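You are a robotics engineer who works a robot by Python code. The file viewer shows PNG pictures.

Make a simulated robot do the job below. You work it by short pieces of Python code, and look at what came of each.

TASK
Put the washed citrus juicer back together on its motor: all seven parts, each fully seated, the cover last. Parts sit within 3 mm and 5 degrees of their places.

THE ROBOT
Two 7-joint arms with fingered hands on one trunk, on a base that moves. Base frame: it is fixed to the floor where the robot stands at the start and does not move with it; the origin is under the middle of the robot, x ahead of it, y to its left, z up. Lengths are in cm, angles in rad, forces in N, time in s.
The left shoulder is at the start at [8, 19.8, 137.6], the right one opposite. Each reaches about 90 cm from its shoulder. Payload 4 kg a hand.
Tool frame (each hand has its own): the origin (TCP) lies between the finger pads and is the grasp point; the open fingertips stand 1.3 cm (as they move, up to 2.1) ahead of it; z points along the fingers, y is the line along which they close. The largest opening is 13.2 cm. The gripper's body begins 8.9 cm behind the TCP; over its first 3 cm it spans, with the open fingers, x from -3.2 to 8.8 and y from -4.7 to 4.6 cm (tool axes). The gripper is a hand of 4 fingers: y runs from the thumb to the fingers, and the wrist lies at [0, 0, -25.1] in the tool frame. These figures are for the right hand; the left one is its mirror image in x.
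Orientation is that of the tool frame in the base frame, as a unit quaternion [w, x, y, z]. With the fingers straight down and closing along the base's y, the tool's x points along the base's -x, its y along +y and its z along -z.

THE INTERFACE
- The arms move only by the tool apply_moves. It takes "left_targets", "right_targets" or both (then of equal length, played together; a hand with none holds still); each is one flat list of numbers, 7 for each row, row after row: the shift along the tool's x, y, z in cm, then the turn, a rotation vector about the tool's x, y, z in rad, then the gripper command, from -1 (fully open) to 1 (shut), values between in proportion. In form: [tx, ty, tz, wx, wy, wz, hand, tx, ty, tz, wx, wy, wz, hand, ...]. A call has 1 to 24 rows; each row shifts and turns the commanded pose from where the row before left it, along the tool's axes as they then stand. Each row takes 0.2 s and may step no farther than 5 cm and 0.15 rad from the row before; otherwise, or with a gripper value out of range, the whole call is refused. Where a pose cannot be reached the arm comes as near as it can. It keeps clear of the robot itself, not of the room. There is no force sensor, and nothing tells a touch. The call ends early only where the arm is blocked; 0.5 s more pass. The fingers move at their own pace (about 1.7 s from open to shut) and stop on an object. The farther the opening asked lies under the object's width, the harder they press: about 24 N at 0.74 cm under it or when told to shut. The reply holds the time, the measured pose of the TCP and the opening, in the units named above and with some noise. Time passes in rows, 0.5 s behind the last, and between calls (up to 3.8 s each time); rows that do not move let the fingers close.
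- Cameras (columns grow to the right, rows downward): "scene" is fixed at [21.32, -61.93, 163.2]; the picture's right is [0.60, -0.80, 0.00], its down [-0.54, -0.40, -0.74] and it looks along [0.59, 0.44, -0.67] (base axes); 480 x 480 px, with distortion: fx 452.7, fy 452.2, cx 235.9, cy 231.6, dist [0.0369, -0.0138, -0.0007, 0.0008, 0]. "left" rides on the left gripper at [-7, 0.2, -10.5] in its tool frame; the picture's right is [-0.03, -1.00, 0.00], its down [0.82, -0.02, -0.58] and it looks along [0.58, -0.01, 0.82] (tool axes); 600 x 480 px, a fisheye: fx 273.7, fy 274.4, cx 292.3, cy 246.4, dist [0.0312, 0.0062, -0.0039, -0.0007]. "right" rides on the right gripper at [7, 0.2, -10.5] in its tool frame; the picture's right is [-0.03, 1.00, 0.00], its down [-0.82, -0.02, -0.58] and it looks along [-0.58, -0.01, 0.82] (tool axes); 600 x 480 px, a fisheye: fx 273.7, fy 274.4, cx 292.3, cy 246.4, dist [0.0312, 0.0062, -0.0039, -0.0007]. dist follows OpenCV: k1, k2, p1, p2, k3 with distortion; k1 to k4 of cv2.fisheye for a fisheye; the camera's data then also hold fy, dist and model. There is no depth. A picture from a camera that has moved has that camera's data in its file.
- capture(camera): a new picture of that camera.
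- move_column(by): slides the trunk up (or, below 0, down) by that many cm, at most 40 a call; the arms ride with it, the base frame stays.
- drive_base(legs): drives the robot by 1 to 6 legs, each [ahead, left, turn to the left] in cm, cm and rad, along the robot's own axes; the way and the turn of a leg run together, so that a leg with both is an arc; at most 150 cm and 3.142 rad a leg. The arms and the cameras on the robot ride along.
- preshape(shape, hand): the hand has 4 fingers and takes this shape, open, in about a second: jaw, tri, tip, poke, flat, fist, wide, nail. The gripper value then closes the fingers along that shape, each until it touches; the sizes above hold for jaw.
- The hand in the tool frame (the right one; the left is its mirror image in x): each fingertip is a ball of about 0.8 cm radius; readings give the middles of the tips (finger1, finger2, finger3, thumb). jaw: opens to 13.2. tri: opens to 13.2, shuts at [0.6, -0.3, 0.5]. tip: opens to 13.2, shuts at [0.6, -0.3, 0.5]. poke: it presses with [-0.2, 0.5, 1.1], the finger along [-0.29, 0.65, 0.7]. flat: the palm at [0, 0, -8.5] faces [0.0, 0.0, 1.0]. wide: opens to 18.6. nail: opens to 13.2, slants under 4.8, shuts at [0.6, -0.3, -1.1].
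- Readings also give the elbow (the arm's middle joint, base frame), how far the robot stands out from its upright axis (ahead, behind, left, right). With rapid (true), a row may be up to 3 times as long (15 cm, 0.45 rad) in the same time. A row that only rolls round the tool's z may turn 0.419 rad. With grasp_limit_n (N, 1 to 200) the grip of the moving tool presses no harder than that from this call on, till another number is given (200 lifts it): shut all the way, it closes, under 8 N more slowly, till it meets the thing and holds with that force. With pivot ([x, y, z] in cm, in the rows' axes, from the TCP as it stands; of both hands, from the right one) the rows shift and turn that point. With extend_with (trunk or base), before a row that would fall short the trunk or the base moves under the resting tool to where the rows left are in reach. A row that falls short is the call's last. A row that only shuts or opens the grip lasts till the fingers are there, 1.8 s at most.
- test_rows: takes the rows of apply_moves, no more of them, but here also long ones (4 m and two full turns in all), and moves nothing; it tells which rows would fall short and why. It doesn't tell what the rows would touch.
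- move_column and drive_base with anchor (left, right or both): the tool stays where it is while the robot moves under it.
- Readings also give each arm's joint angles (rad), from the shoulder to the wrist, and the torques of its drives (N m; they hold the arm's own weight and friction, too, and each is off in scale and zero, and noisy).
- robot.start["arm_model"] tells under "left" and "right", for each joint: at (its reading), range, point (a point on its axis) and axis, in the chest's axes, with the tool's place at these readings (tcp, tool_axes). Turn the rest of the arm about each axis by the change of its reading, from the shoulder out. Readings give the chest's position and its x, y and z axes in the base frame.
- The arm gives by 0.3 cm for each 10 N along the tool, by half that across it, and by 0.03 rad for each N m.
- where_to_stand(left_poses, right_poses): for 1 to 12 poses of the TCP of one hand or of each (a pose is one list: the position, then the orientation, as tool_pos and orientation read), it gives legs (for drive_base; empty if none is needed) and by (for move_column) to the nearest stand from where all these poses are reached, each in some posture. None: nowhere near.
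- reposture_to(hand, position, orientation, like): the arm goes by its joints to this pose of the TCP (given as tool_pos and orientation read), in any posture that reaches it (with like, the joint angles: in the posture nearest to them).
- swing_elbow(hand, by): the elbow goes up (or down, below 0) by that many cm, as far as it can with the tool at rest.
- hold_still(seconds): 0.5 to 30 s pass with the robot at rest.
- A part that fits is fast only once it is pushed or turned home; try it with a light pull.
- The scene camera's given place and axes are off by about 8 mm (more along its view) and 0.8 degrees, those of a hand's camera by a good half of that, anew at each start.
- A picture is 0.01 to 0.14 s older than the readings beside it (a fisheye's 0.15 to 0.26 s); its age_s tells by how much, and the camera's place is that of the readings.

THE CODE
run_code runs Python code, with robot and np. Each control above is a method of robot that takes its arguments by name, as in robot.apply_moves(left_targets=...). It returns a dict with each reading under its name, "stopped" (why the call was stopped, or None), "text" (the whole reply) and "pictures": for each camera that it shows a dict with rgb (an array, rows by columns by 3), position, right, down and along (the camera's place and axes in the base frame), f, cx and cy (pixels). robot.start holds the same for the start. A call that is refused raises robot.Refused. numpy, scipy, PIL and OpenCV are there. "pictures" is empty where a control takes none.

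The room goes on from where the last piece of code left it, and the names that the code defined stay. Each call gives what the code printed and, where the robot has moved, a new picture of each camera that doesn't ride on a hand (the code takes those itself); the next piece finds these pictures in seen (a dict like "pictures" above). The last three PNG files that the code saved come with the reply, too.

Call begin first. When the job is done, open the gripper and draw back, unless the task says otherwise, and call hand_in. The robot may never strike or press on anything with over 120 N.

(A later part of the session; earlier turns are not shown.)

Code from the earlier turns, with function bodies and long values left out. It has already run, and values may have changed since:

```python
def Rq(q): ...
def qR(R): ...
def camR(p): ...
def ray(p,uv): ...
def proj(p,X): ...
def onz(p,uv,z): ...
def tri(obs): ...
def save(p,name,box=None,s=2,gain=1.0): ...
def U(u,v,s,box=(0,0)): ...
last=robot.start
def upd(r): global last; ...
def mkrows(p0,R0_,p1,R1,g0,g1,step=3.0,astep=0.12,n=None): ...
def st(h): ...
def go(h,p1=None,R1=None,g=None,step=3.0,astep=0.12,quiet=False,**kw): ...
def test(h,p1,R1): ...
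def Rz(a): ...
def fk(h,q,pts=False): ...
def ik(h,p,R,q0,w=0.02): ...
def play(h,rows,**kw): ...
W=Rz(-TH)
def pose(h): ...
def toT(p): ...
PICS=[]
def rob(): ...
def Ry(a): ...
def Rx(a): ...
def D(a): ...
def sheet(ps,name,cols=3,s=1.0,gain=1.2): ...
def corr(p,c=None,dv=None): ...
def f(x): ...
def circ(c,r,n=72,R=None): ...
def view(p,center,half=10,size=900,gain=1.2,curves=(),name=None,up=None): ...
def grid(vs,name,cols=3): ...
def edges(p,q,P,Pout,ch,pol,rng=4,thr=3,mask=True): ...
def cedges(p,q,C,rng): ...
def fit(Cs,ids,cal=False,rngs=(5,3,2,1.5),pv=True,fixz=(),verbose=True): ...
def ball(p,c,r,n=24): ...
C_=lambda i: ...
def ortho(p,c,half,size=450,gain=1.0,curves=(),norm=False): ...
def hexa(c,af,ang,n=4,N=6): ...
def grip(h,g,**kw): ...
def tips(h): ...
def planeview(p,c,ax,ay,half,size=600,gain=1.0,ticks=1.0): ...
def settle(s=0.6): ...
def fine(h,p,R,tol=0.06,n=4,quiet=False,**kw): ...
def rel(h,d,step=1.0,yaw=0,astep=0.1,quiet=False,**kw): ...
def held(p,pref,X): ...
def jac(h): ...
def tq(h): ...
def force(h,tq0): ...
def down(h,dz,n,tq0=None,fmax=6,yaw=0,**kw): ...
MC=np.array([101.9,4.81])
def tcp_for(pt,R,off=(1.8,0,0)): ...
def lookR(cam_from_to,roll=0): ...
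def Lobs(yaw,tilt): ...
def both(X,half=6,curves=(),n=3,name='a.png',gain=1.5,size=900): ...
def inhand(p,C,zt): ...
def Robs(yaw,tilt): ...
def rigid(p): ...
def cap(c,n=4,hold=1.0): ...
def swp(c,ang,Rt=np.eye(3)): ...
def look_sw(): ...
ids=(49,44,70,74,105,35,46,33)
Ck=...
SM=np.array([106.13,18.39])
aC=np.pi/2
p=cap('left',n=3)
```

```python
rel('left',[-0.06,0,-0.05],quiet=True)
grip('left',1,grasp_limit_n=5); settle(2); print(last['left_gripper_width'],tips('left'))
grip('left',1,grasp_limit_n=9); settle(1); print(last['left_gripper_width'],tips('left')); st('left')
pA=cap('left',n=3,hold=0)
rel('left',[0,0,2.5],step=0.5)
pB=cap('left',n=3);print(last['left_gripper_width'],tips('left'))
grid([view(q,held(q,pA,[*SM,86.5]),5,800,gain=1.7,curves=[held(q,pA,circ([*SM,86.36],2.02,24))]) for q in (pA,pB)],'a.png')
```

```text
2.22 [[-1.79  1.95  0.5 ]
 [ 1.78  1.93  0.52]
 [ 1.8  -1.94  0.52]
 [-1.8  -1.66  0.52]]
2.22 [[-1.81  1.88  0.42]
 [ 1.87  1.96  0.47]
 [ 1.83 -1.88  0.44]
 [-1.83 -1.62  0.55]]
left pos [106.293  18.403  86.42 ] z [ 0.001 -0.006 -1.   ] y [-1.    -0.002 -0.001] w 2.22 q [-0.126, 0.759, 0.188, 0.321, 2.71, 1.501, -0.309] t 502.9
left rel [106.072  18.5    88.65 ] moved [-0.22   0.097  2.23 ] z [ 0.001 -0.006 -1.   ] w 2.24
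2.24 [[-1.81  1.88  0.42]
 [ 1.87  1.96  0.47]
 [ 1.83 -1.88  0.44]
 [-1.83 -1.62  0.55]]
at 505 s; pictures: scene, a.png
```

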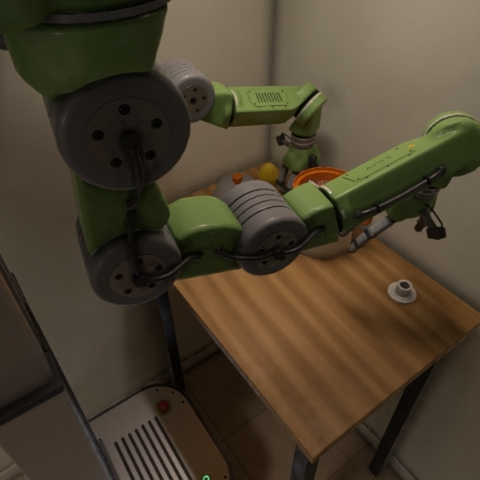

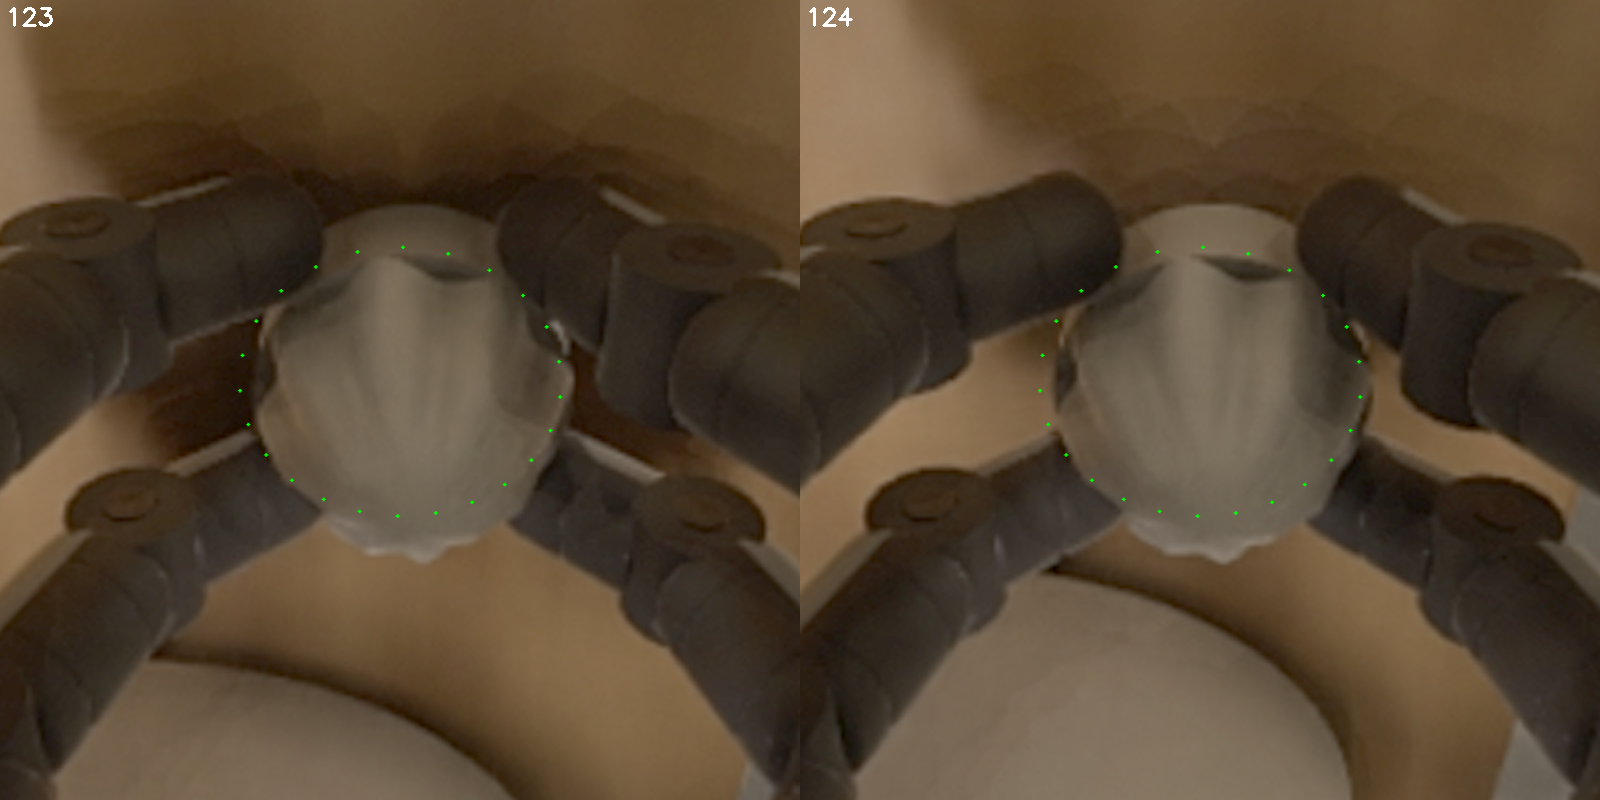

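```python
go('left',(106,18.5,98),D(aC),step=1.2,quiet=True)
go('left',(104,18.5,107),D(aC),step=1.5,quiet=True)
go('left',(92,14,109),D(aC+0.3),step=1.5,quiet=True); st('left')
def reach(h,p,R,q0=None):
    c=W@np.array(last['chest position']);A=W@np.array(last['chest axes']).T
    q,e=ik(h,A.T@(np.array(p,float)-c),A.T@R,np.array(last[h+'_joint angles']) if q0 is None else q0); return q.round(2),round(e,2)
print(reach('left',(87,-5,109),Lobs(1.57,0.8)))
print(reach('right',(87,-9.5,101.3),Robs(1.57,0.85)))
test('right',(87,-9.5,101.3),Robs(1.57,0.85))
test('left',(87,-5,109),Lobs(1.57,0.8))
```

```text
left pos [ 91.936  13.951 109.13 ] z [ 0.006 -0.005 -1.   ] y [-0.955 -0.297 -0.004] w 2.17 q [-0.272, -0.265, 1.562, 0.686, 2.079, 2.604, -0.49] t 512.2
(array([-0.38,  0.41, -0.21,  2.12,  2.85,  2.5 , -0.23]), np.float64(3.39))
(array([ 0.39, -0.22,  0.78,  1.25,  2.85,  2.73, -1.24]), np.float64(0.0))
every row is in reach
right fingertips at the last pose, as now bent (base frame): [[72.8, -34.1, 99.6], [73.5, -31.9, 102.3], [87.6, -36.4, 102.3], [86.8, -38.7, 99.5]]
left hand would fall short: row 6, 7 (row 6: joint 5 at its end (1 is at the shoulder); short by 0.5 cm and 0.017 rad; another posture of the arm reaches the last pose; with extend_with the robot looks for a place from which the rows are in reach)
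left fingertips at the last pose, as now bent (base frame): [[80.0, -29.7, 107.3], [79.2, -32.2, 109.8], [82.7, -33.3, 109.8], [83.3, -30.9, 107.2]]
at 512 s; pictures: scene
```

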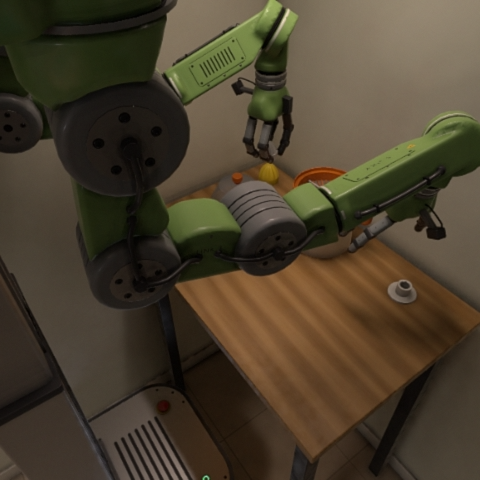

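```python
for p,yaw,tl in [((90,-3,112),1.57,0.6),((92,-3,112),1.8,0.7),((92,-3,114),1.8,0.8),((95,-3,114),1.57,0.7),((92,-3,114),2.0,0.9),((90,0,116),1.7,0.8)]:
    print('L',p,yaw,tl,reach('left',p,Lobs(yaw,tl)))
for p,yaw,tl in [((90,-9.5,103),1.57,1.0),((92,-9.5,104),1.7,1.0),((90,-9.5,104),1.3,1.1),((92,-9,104),1.57,1.2)]:
    print('R',p,yaw,tl,reach('right',p,Robs(yaw,tl)))
```

```text
L (90, -3, 112) 1.57 0.6 (array([-0.36, -0.13,  1.09,  1.17,  2.85,  2.34, -0.26]), np.float64(0.0))
L (92, -3, 112) 1.8 0.7 (array([-0.34,  0.38, -0.05,  2.02,  2.85,  2.38, -0.  ]), np.float64(0.0))
L (92, -3, 114) 1.8 0.8 (array([-0.32,  0.48, -0.21,  2.16,  2.85,  2.43,  0.  ]), np.float64(1.94))
L (95, -3, 114) 1.57 0.7 (array([-0.28,  0.5 ,  0.08,  1.71,  2.85,  2.54, -0.34]), np.float64(0.0))
L (92, -3, 114) 2.0 0.9 (array([-0.39,  0.37, -0.21,  2.31,  2.85,  2.2 ,  0.34]), np.float64(3.39))
L (90, 0, 116) 1.7 0.8 (array([-0.22,  0.47, -0.21,  2.21,  2.85,  2.64, -0.22]), np.float64(0.68))
R (90, -9.5, 103) 1.57 1.0 (array([ 0.41, -0.02,  0.62,  1.18,  2.85,  2.85, -1.33]), np.float64(1.5))
R (92, -9.5, 104) 1.7 1.0 (array([ 0.37,  0.07,  0.76,  0.87,  2.85,  2.84, -1.45]), np.float64(0.0))
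R (90, -9.5, 104) 1.3 1.1 (array([ 0.45,  0.16,  0.05,  1.8 ,  2.85,  2.85, -1.05]), np.float64(7.26))
R (92, -9, 104) 1.57 1.2 (array([ 0.44,  0.04,  1.01,  0.46,  2.85,  2.85, -1.58]), np.float64(5.82))
at 512 s; pictures: none, as the robot has not moved
```

```python
go('right',(92,-13,103),Robs(1.5,0.5),quiet=True)
go('right',(89,-8,102.3),Robs(1.57,0.85)); st('right')
go('left',(92,6,112),Lobs(1.57,0.2),step=1.5,astep=0.06,quiet=True)
go('left',(90,-3,111.5),Lobs(1.57,0.55),step=1.2,astep=0.06); st('left')
pl=cap('left',n=2);pr=cap('right',n=8,hold=0)
t,R=pl['tool'];cb=t+R@[0,0,1.5]
v1=planeview(pr,cb,R[:,1],R[:,0],3,800,1.8,ticks=0)
grid([view(pr,cb,5,800,gain=1.7,up=(0,0,1),curves=[circ(cb,2.02,24,R)]),v1],'a.png')
save(pr,'r.png',s=1.5,gain=1.4)
```

```text
right at [ 88.832  -8.024 102.34 ] err [-0.168 -0.024  0.04 ] rot err [-0.002  0.001  0.001] w 13.11
right pos [ 88.832  -8.024 102.34 ] z [-0.001  0.75  -0.661] y [-1.    -0.     0.001] w 13.11 q [0.333, -0.209, 0.871, 1.222, 2.878, 2.726, -1.145] t 514.3
left at [ 90.062  -2.915 111.5  ] err [0.062 0.085 0.   ] rot err [-0.002  0.005  0.007] w 2.15
left pos [ 90.062  -2.915 111.5  ] z [-0.002 -0.524 -0.852] y [-1.    -0.006  0.005] w 2.15 q [-0.375, -0.183, 1.325, 0.972, 2.801, 2.344, -0.269] t 518.7
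at 520 s; pictures: scene, a.png, r.png
```

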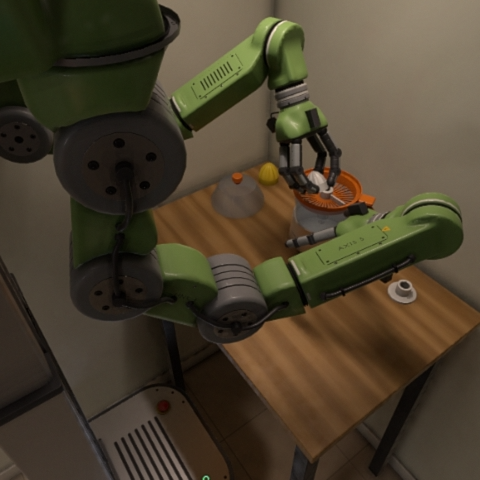

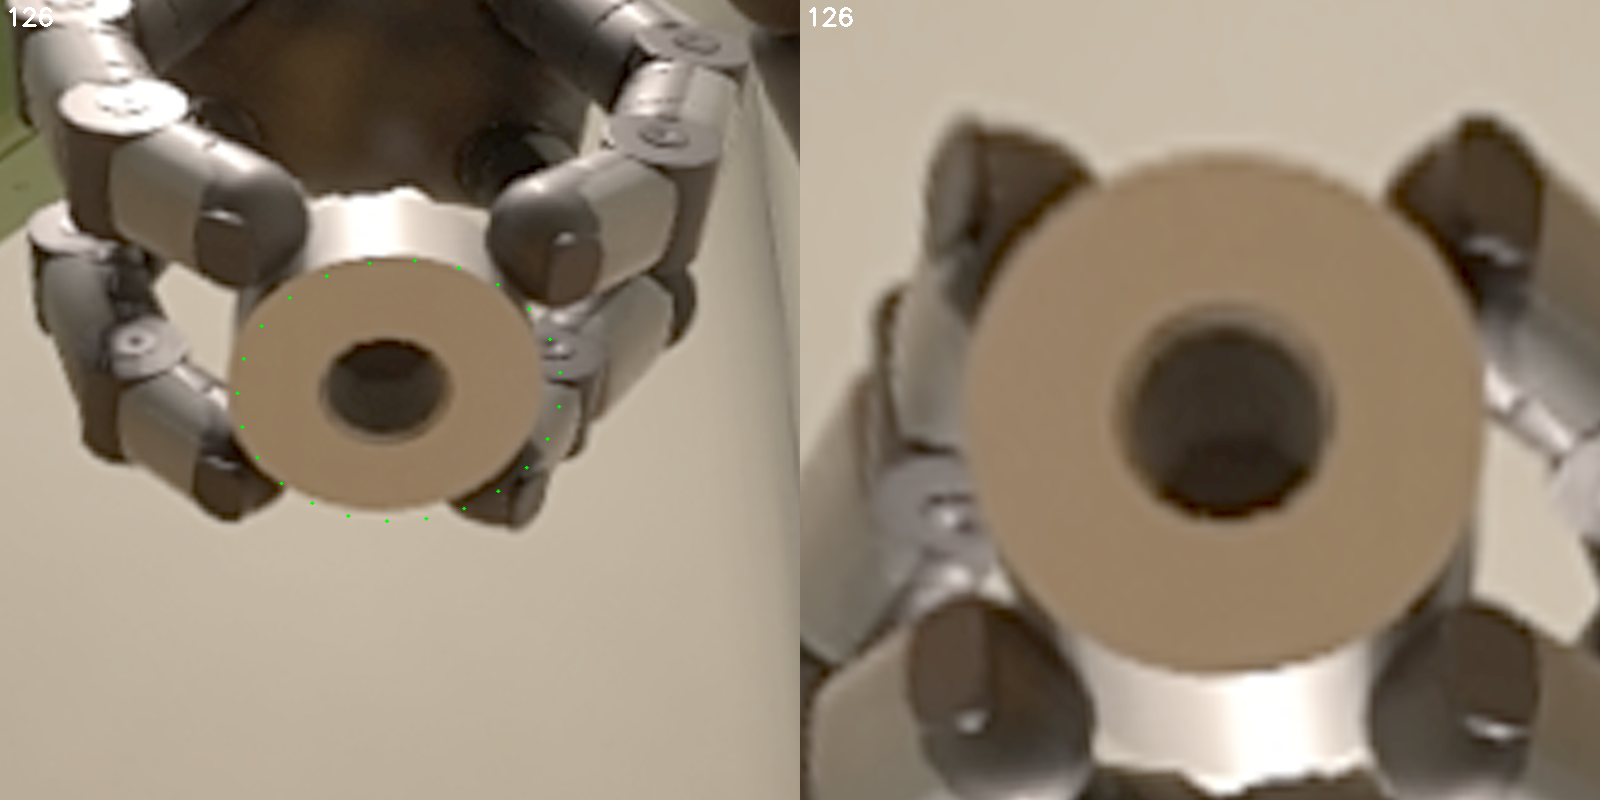

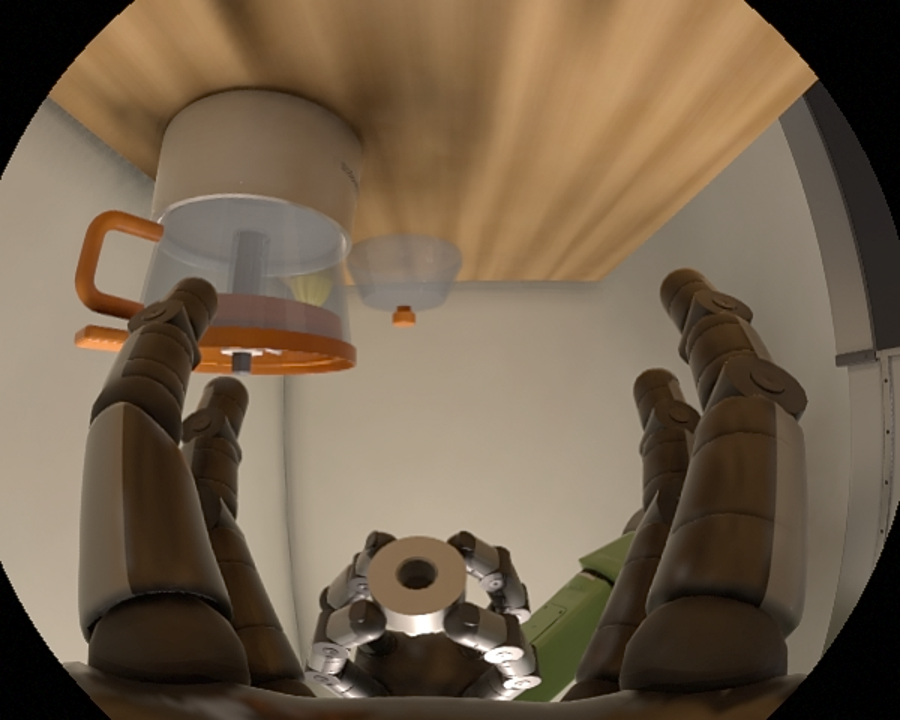

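```python
go('left',(92,6,111),Lobs(1.57,0.0),step=1.5,astep=0.06,quiet=True)
go('right',(92,-13,103),Robs(1.5,0.55),quiet=True)
go('right',(99.5,-13,102),Robs(1.45,0.5)); st('right')
go('left',(97,6,108),D(np.pi),step=1.5,astep=0.1,quiet=True)
ST=np.array([101.92,4.81])
go('left',(*ST,105),D(np.pi),step=1.2,quiet=True)
fine('left',(*ST,103.6),D(np.pi),tol=0.08,n=3,step=0.6)
def look_c(OFF,r,hs,half=4):
    pl=cap('left',n=3,hold=0.5);pr=cap('right',n=3,hold=0)
    t,R=pl['tool'];c=t+R@np.array(OFF);print('bottom',c)
    cur=[circ(c,r,24,R),circ(c-R[:,2]*hs,r,24,R),circ([*ST,100.0],1.41,16),circ([*MC,100.84],7.6)]
    grid([view(pl,c,7,900,gain=1.6,up=(0,0,1),curves=cur),view(pr,[*ST,c[2]],half,900,gain=1.5,up=(0,0,1),curves=cur)],'a.png',2)
    return pl,pr
pl,pr=look_c((0,0,1.5),2.02,1.45)
```

```text
right at [ 99.521 -12.906 101.99 ] err [ 0.021  0.094 -0.01 ] rot err [0.    0.004 0.002] w 13.11
right pos [ 99.521 -12.906 101.99 ] z [ 0.054  0.476 -0.878] y [-0.993  0.119  0.004] w 13.11 q [0.229, 0.154, 0.784, 0.99, 2.681, 2.513, -0.913] t 525.4
left fine [101.909   4.881 103.63 ] err [-0.011  0.071  0.03 ] rot [-0.     0.002 -0.001] w 2.09 it 1
bottom [101.906   4.88  102.13 ]
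at 534 s; pictures: scene, a.png
```

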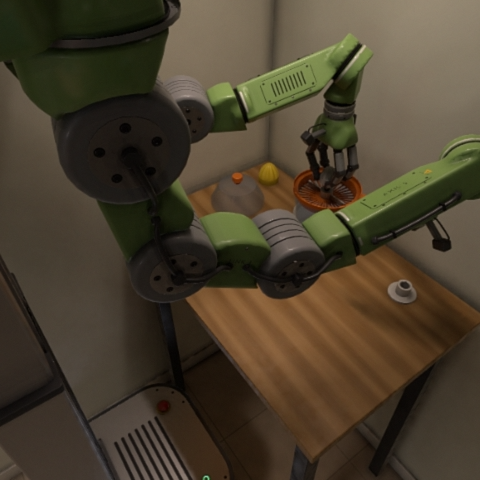

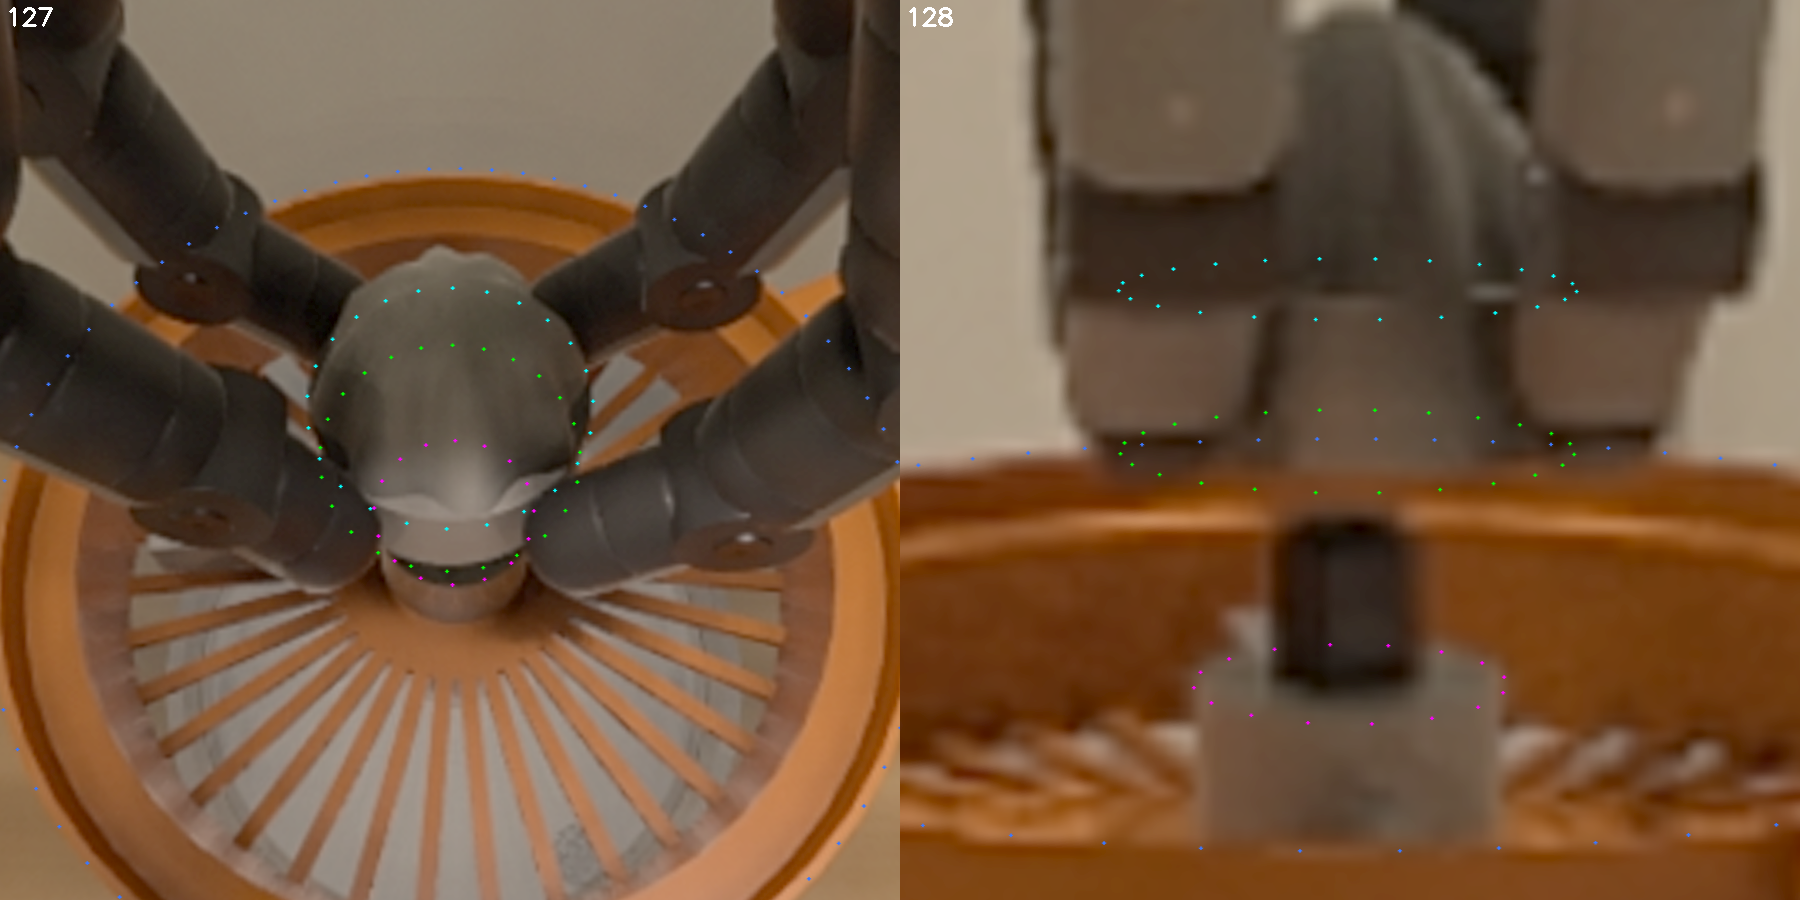

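```python
rel('left',[-0.1,-0.05,-0.3],quiet=True);settle();tq0=tq('left')
down('left',0.2,11,tq0,fmax=4)
pl,pr=look_c((0.1,0,1.45),2.02,1.45)
```

```text
[101.714   4.997 103.13 ] F [ 0.3 -0.1 -0.1] w 2.1 tilt [-0.002 -0.   ]
[101.696   4.823 102.89 ] F [ 1.8 -0.9 -0.9] w 2.11 tilt [-0.002 -0.   ]
[101.826   4.844 102.71 ] F [ 0.3 -0.2 -0.1] w 2.11 tilt [-0.002 -0.   ]
[101.693   4.864 102.58 ] F [ 0.1 -0.   0.1] w 2.08 tilt [-0.002 -0.   ]
[101.634   4.95  102.27 ] F [ 0.4 -0.2  0. ] w 2.08 tilt [-0.002 -0.   ]
[101.786   4.968 102.18 ] F [ 0.3 -0.2 -0. ] w 2.08 tilt [-0.002 -0.   ]
[101.715   4.829 101.93 ] F [0.  0.1 0.1] w 2.08 tilt [-0.002 -0.   ]
[101.65    4.903 101.8  ] F [0.  0.  0.1] w 2.05 tilt [-0.002 -0.   ]
[101.776   4.901 101.58 ] F [ 0.2 -0.1  0. ] w 2.05 tilt [-0.002 -0.   ]
[101.694   4.896 101.44 ] F [ 0.7 -0.3  0.6] w 2.1 tilt [-0.002 -0.   ]
[101.732   4.877 101.42 ] F [0.  0.5 4.6] w 2.1 tilt [0. 0.]
bottom [101.816   4.892  99.96 ]
at 550 s; pictures: scene, a.png
```

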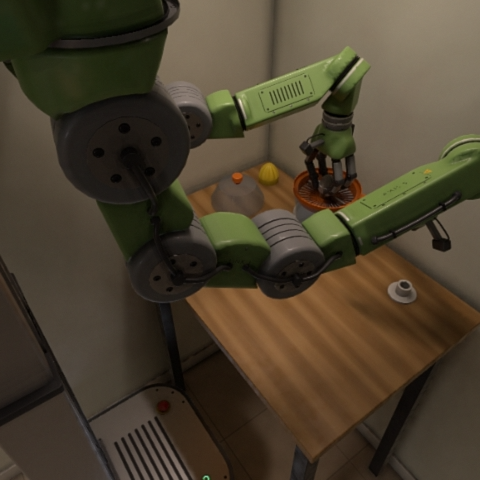

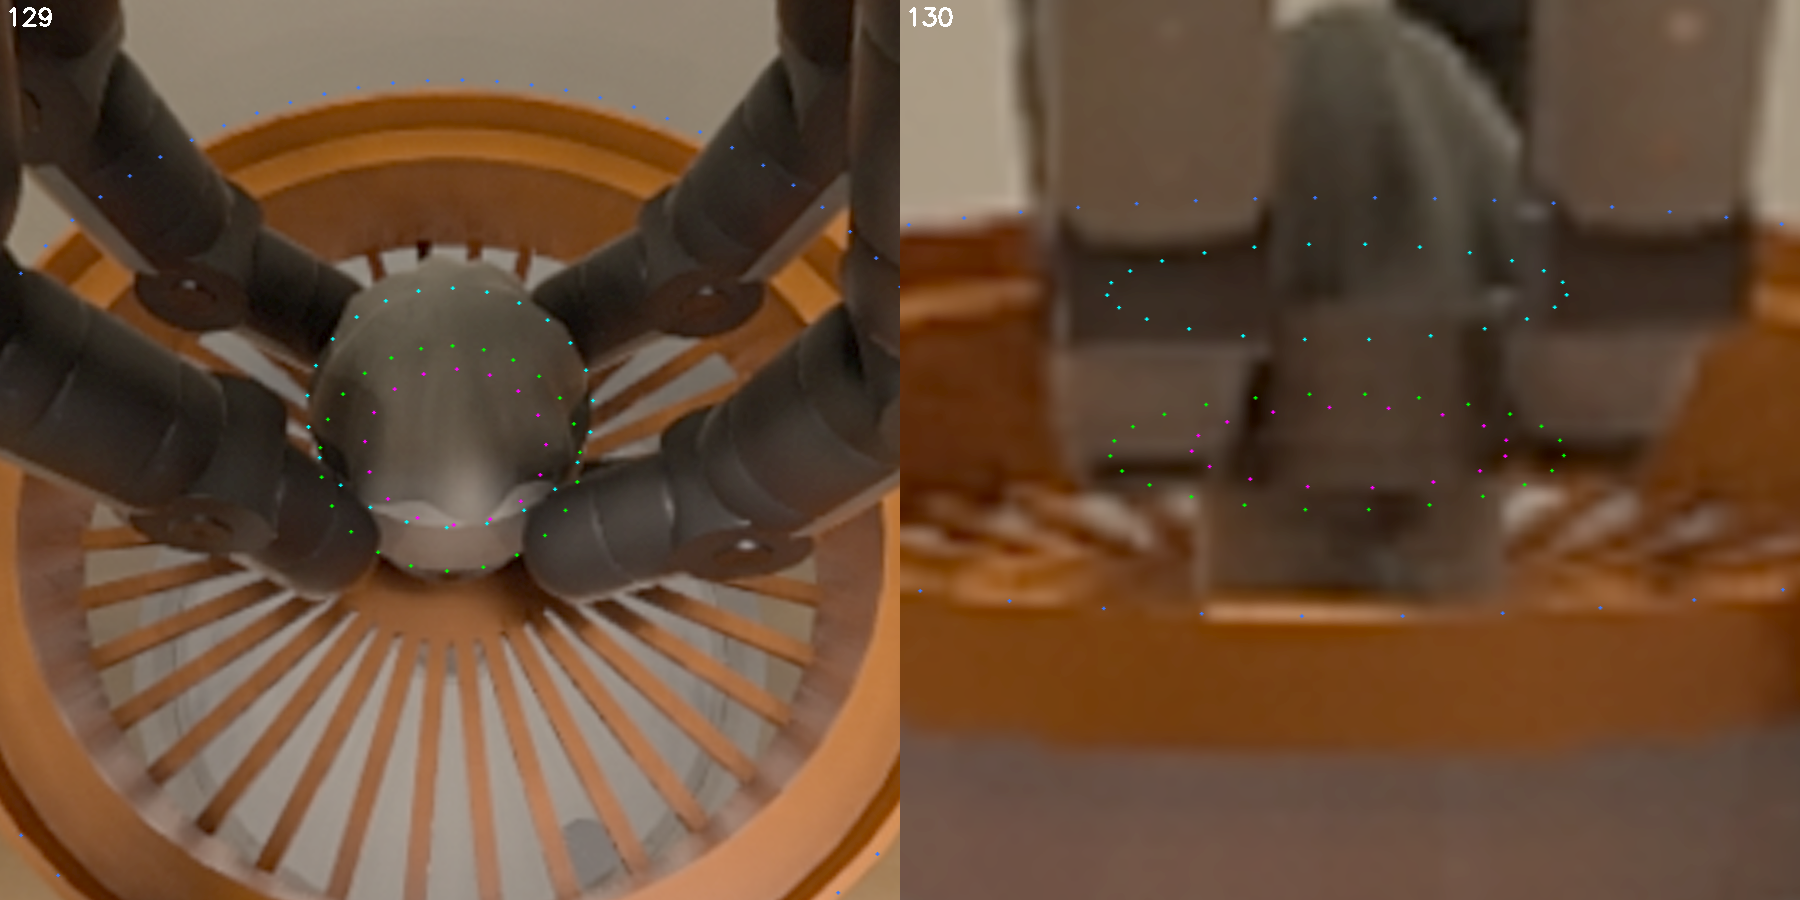

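```python
rel('left',[0,0,0.15],quiet=True)
grip('left',0.45);grip('left',0.25);print(last['left_gripper_width'])
rel('left',[0,0,6],step=0.8)
pl=cap('left',n=3);pr=cap('right',n=4,hold=0)
cur=[circ([*ST,100.0],2.02,24),circ([*ST,101.45],2.02,24),circ([*MC,100.84],7.6)]
grid([view(pl,[*ST,101],5,900,gain=1.4,up=(0,0,1),curves=cur),view(pr,[*ST,101],4,900,gain=1.4,up=(0,0,1),curves=cur)],'a.png',2)
```

```text
5.02
left rel [101.614   4.849 107.53 ] moved [-0.125  0.096  6.08 ] z [-0.002 -0.002 -1.   ] w 5.04
at 555 s; pictures: scene, a.png
```

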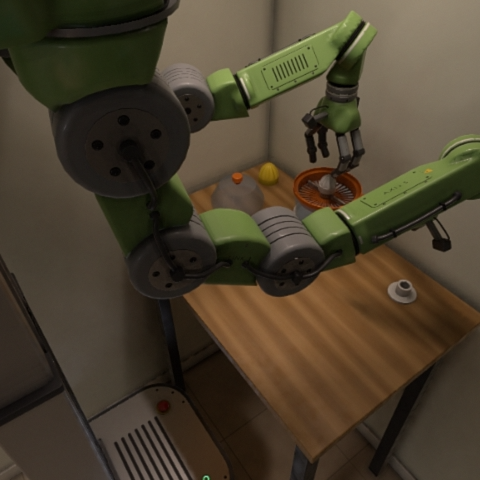

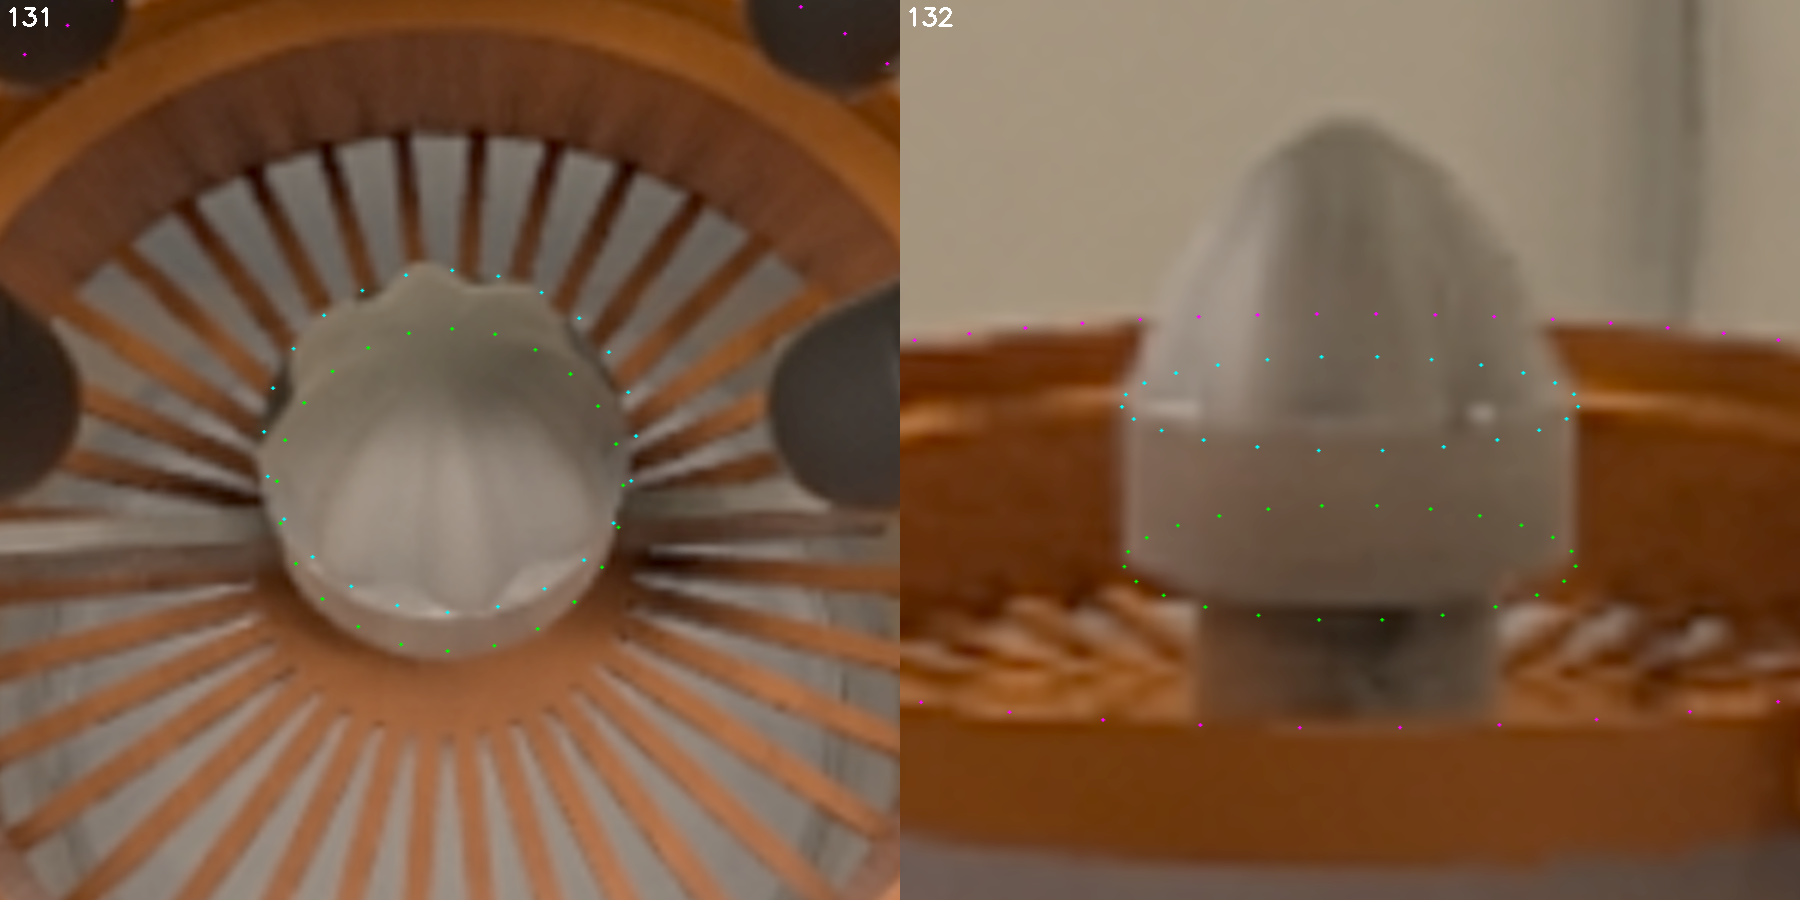

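```python
YC=np.array([106.3,31.2])
grip('left',0.1)
go('left',(101,18,108),D(np.pi),quiet=True)
go('left',(103,28,104),D(np.pi),quiet=True)
go('left',(*YC,101),D(np.pi),step=1.5,quiet=True)
p0=cap('left',n=3)
go('left',(*YC,94),D(np.pi),step=1.2); st('left')
p=cap('left',n=3)
Ck['yel']['sel']=lambda p,P:np.ones(len(P),bool); Ck['yel']['mask']=False
Cy={'yel':Ck['yel'],'top':dict(x=np.array([*YC,86.7,2.8]),ch='Y',pol=1,n=48,thr=4,side=-1,smin=-0.1,maxr=2.5,mask=False)}
fit(Cy,[44,46,49,70,p0['id'],p['id']],rngs=(3,2))
grid([view(q,[*YC,87],6,900,gain=1.5,curves=[circ(c['x'][:3],c['x'][3],24) for c in Cy.values()]) for q in (p0,p)],'a.png')
save(p,'l.png',s=1.5,gain=1.4)
```

```text
left at [106.437  31.228  93.95 ] err [ 0.137  0.028 -0.05 ] rot err [ 0.004  0.001 -0.001] w 5.92
left pos [106.437  31.228  93.95 ] z [-0.001  0.004 -1.   ] y [-0.001 -1.    -0.004] w 5.92 q [0.099, 0.545, 0.428, 0.632, 2.499, 1.953, 0.834] t 563.4
yel [106.137  31.057  84.976   2.623] n 92 mad 0.22
top [106.235  31.2    86.807   2.871] n 140 mad 0.29
at 564 s; pictures: scene, a.png, l.png
```

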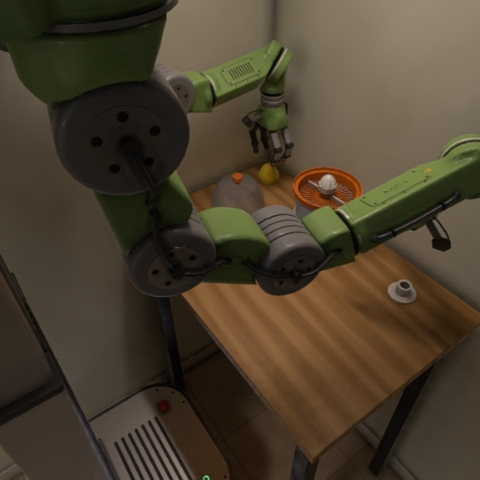

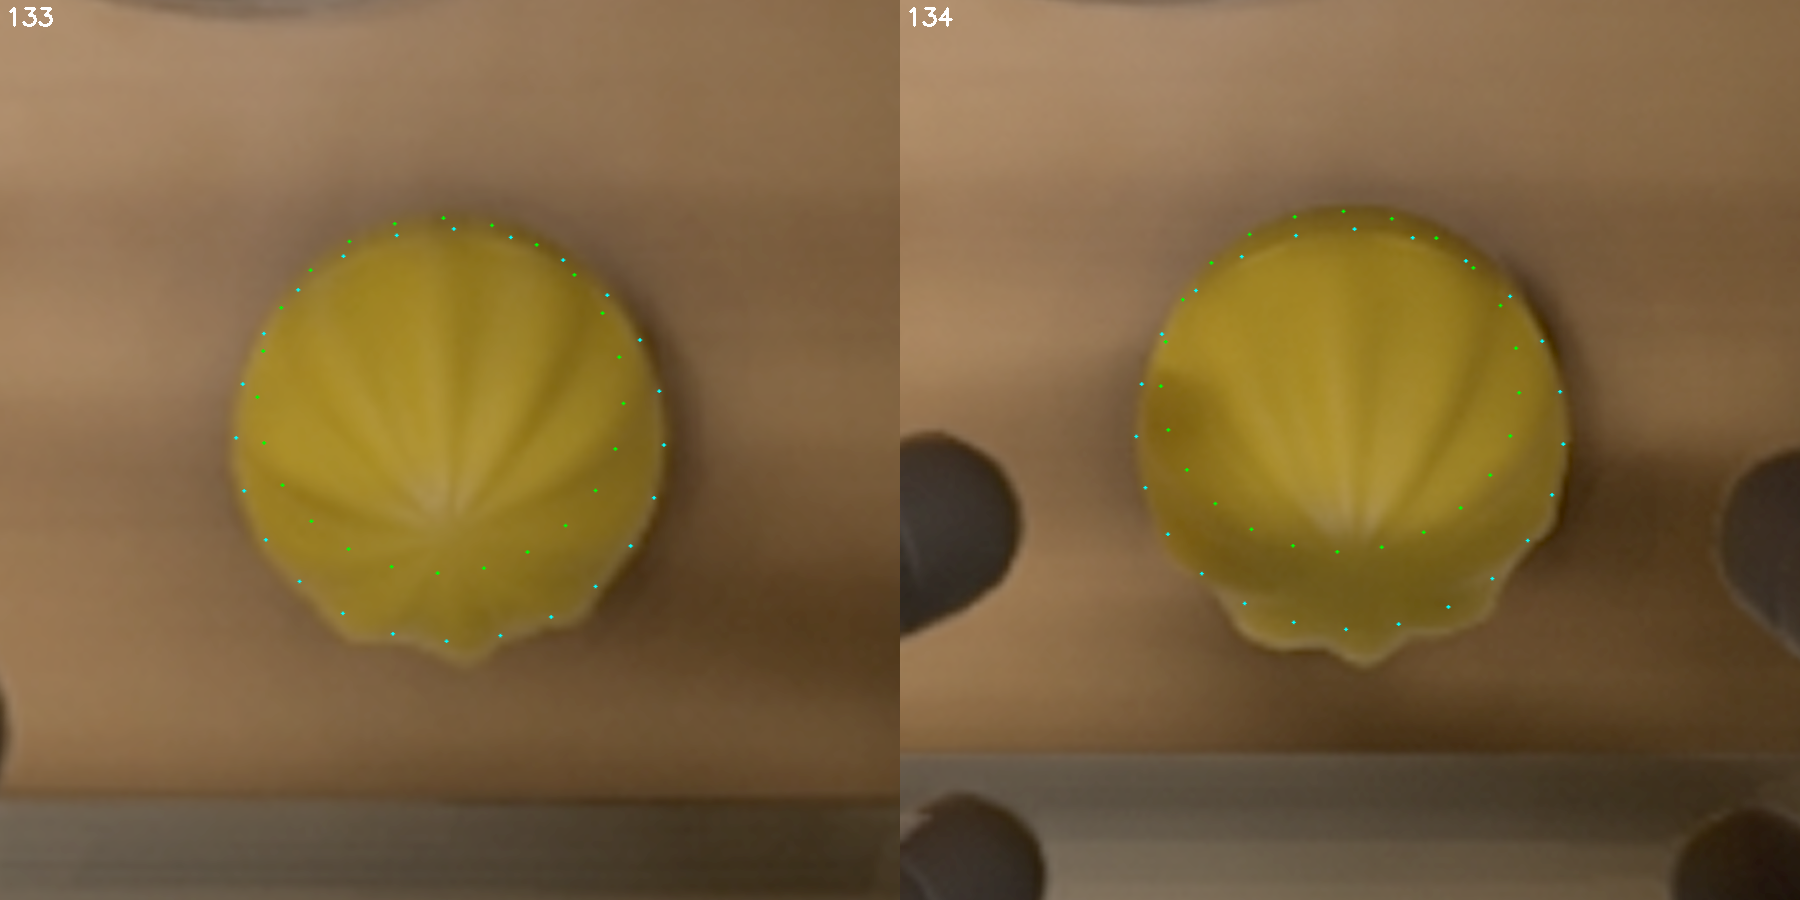

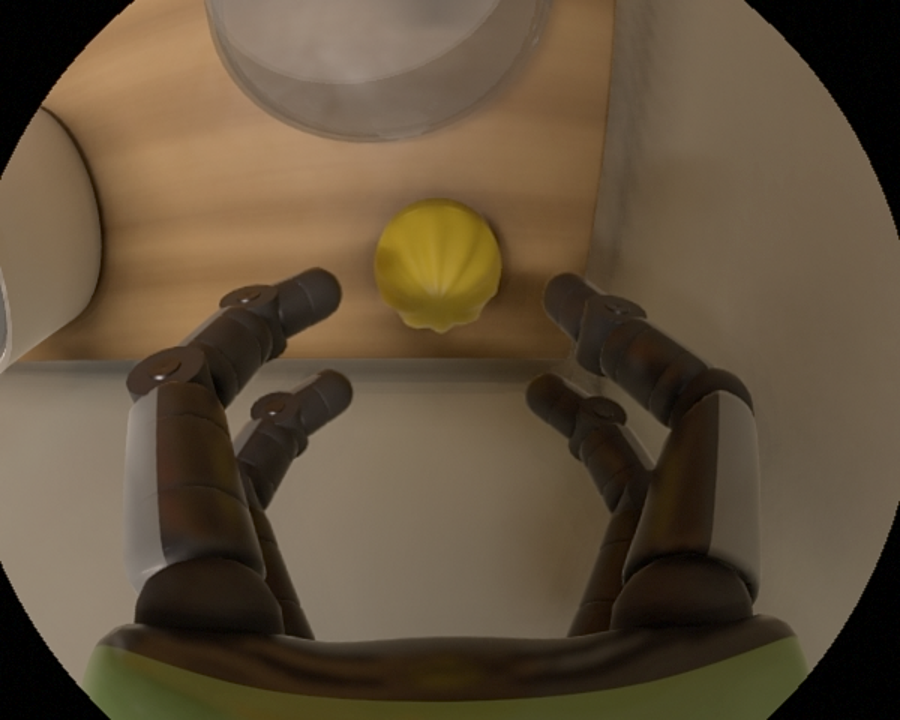

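```python
YC=np.array([106.26,31.2])
fine('left',(*YC,91),D(np.pi),tol=0.12,n=2,step=1)
go('left',(*YC,87.2),D(np.pi),step=0.7,quiet=True)
fine('left',(*YC,86.45),D(np.pi),tol=0.1,n=3,step=0.5); st('left')
grip('left',1,grasp_limit_n=5); settle(2); print(last['left_gripper_width'],tips('left'))
grip('left',1,grasp_limit_n=9); settle(1); print(last['left_gripper_width'],tips('left')); st('left')
pA=cap('left',n=3,hold=0)
rel('left',[0,0,2.5],step=0.5)
pB=cap('left',n=3);print(last['left_gripper_width'])
grid([view(q,held(q,pA,[*YC,86.5]),6,800,gain=1.7,curves=[held(q,pA,circ([*YC,86.8],2.87,24)),held(q,pA,circ([*YC,84.87],2.87,24))]) for q in (pA,pB)],'a.png')
```

```text
left fine [106.057  31.138  90.94 ] err [-0.203 -0.062 -0.06 ] rot [-0.001  0.004  0.009] w 5.92 it 1
left fine [106.285  31.211  86.53 ] err [0.025 0.011 0.08 ] rot [ 0.002  0.    -0.001] w 5.95 it 1
left pos [106.285  31.211  86.53 ] z [-0.     0.002 -1.   ] y [-0.001 -1.    -0.002] w 5.95 q [0.101, 0.717, 0.14, 0.503, 2.656, 1.62, 0.986] t 571.9
4.48 [[-1.78  2.75  0.53]
 [ 1.76  3.07  0.49]
 [ 1.78 -2.8   0.4 ]
 [-1.93 -2.99  0.47]]
4.37 [[-1.77  2.71  0.36]
 [ 1.79  3.03  0.54]
 [ 1.78 -2.77  0.49]
 [-1.83 -2.98  0.53]]
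left pos [106.225  31.17   86.56 ] z [-0.     0.002 -1.   ] y [-0.001 -1.    -0.002] w 4.37 q [0.101, 0.705, 0.15, 0.511, 2.653, 1.63, 0.984] t 577.0
left rel [106.217  31.095  88.96 ] moved [-0.007 -0.076  2.4  ] z [ 0.002  0.002 -1.   ] w 4.37
4.37
at 579 s; pictures: scene, a.png
```

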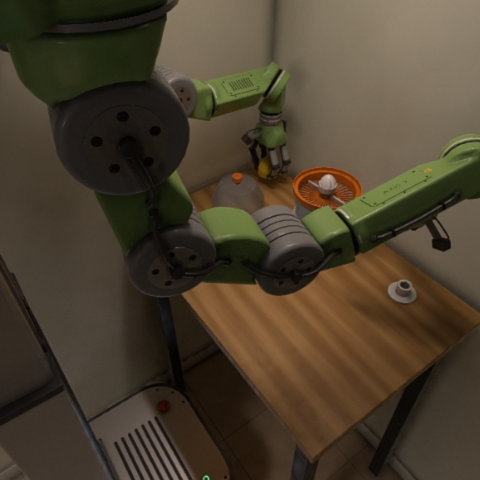

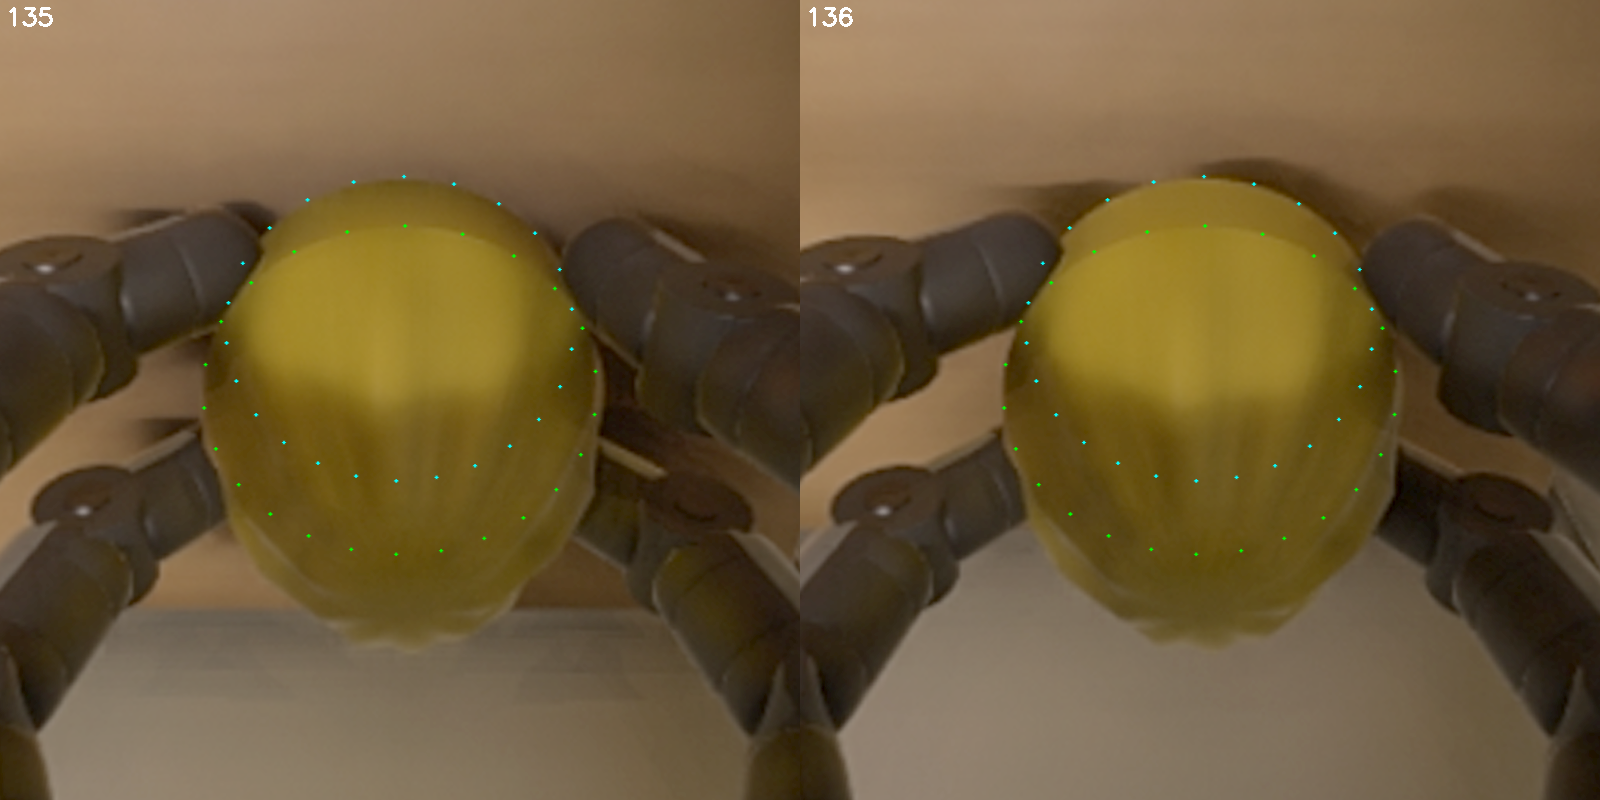

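```python
go('left',(106,31,99),D(np.pi),step=1.2,quiet=True)
go('left',(101,25,108),D(np.pi),step=1.5,quiet=True)
go('left',(92,12,111),D(1.8),step=1.5,astep=0.1,quiet=True)
go('right',(92,-13,103),Robs(1.5,0.5),quiet=True)
go('right',(89,-8,102.3),Robs(1.57,0.84),quiet=True)
go('left',(92,6,112),Lobs(1.57,0.2),step=1.5,astep=0.06,quiet=True)
go('left',(90,-3,111.3),Lobs(1.57,0.55),step=1.2,astep=0.06); st('left')
pl=cap('left',n=2);pr=cap('right',n=8,hold=0)
t,R=pl['tool'];cb=t+R@[0,0,1.68]
v1=planeview(pr,cb,R[:,1],R[:,0],3.5,800,1.8,ticks=0)
grid([view(pr,cb,5,800,gain=1.7,up=(0,0,1),curves=[circ(cb,2.87,24,R),circ(cb,2.02,24,R)]),v1],'a.png')
```

```text
left at [ 90.021  -2.917 111.24 ] err [ 0.021  0.083 -0.06 ] rot err [-0.004  0.001  0.002] w 4.39
left pos [ 90.021  -2.917 111.24 ] z [ 0.    -0.526 -0.851] y [-1.    -0.001  0.001] w 4.39 q [-0.377, -0.126, 1.183, 1.1, 2.763, 2.41, -0.298] t 593.7
at 595 s; pictures: scene, a.png
```

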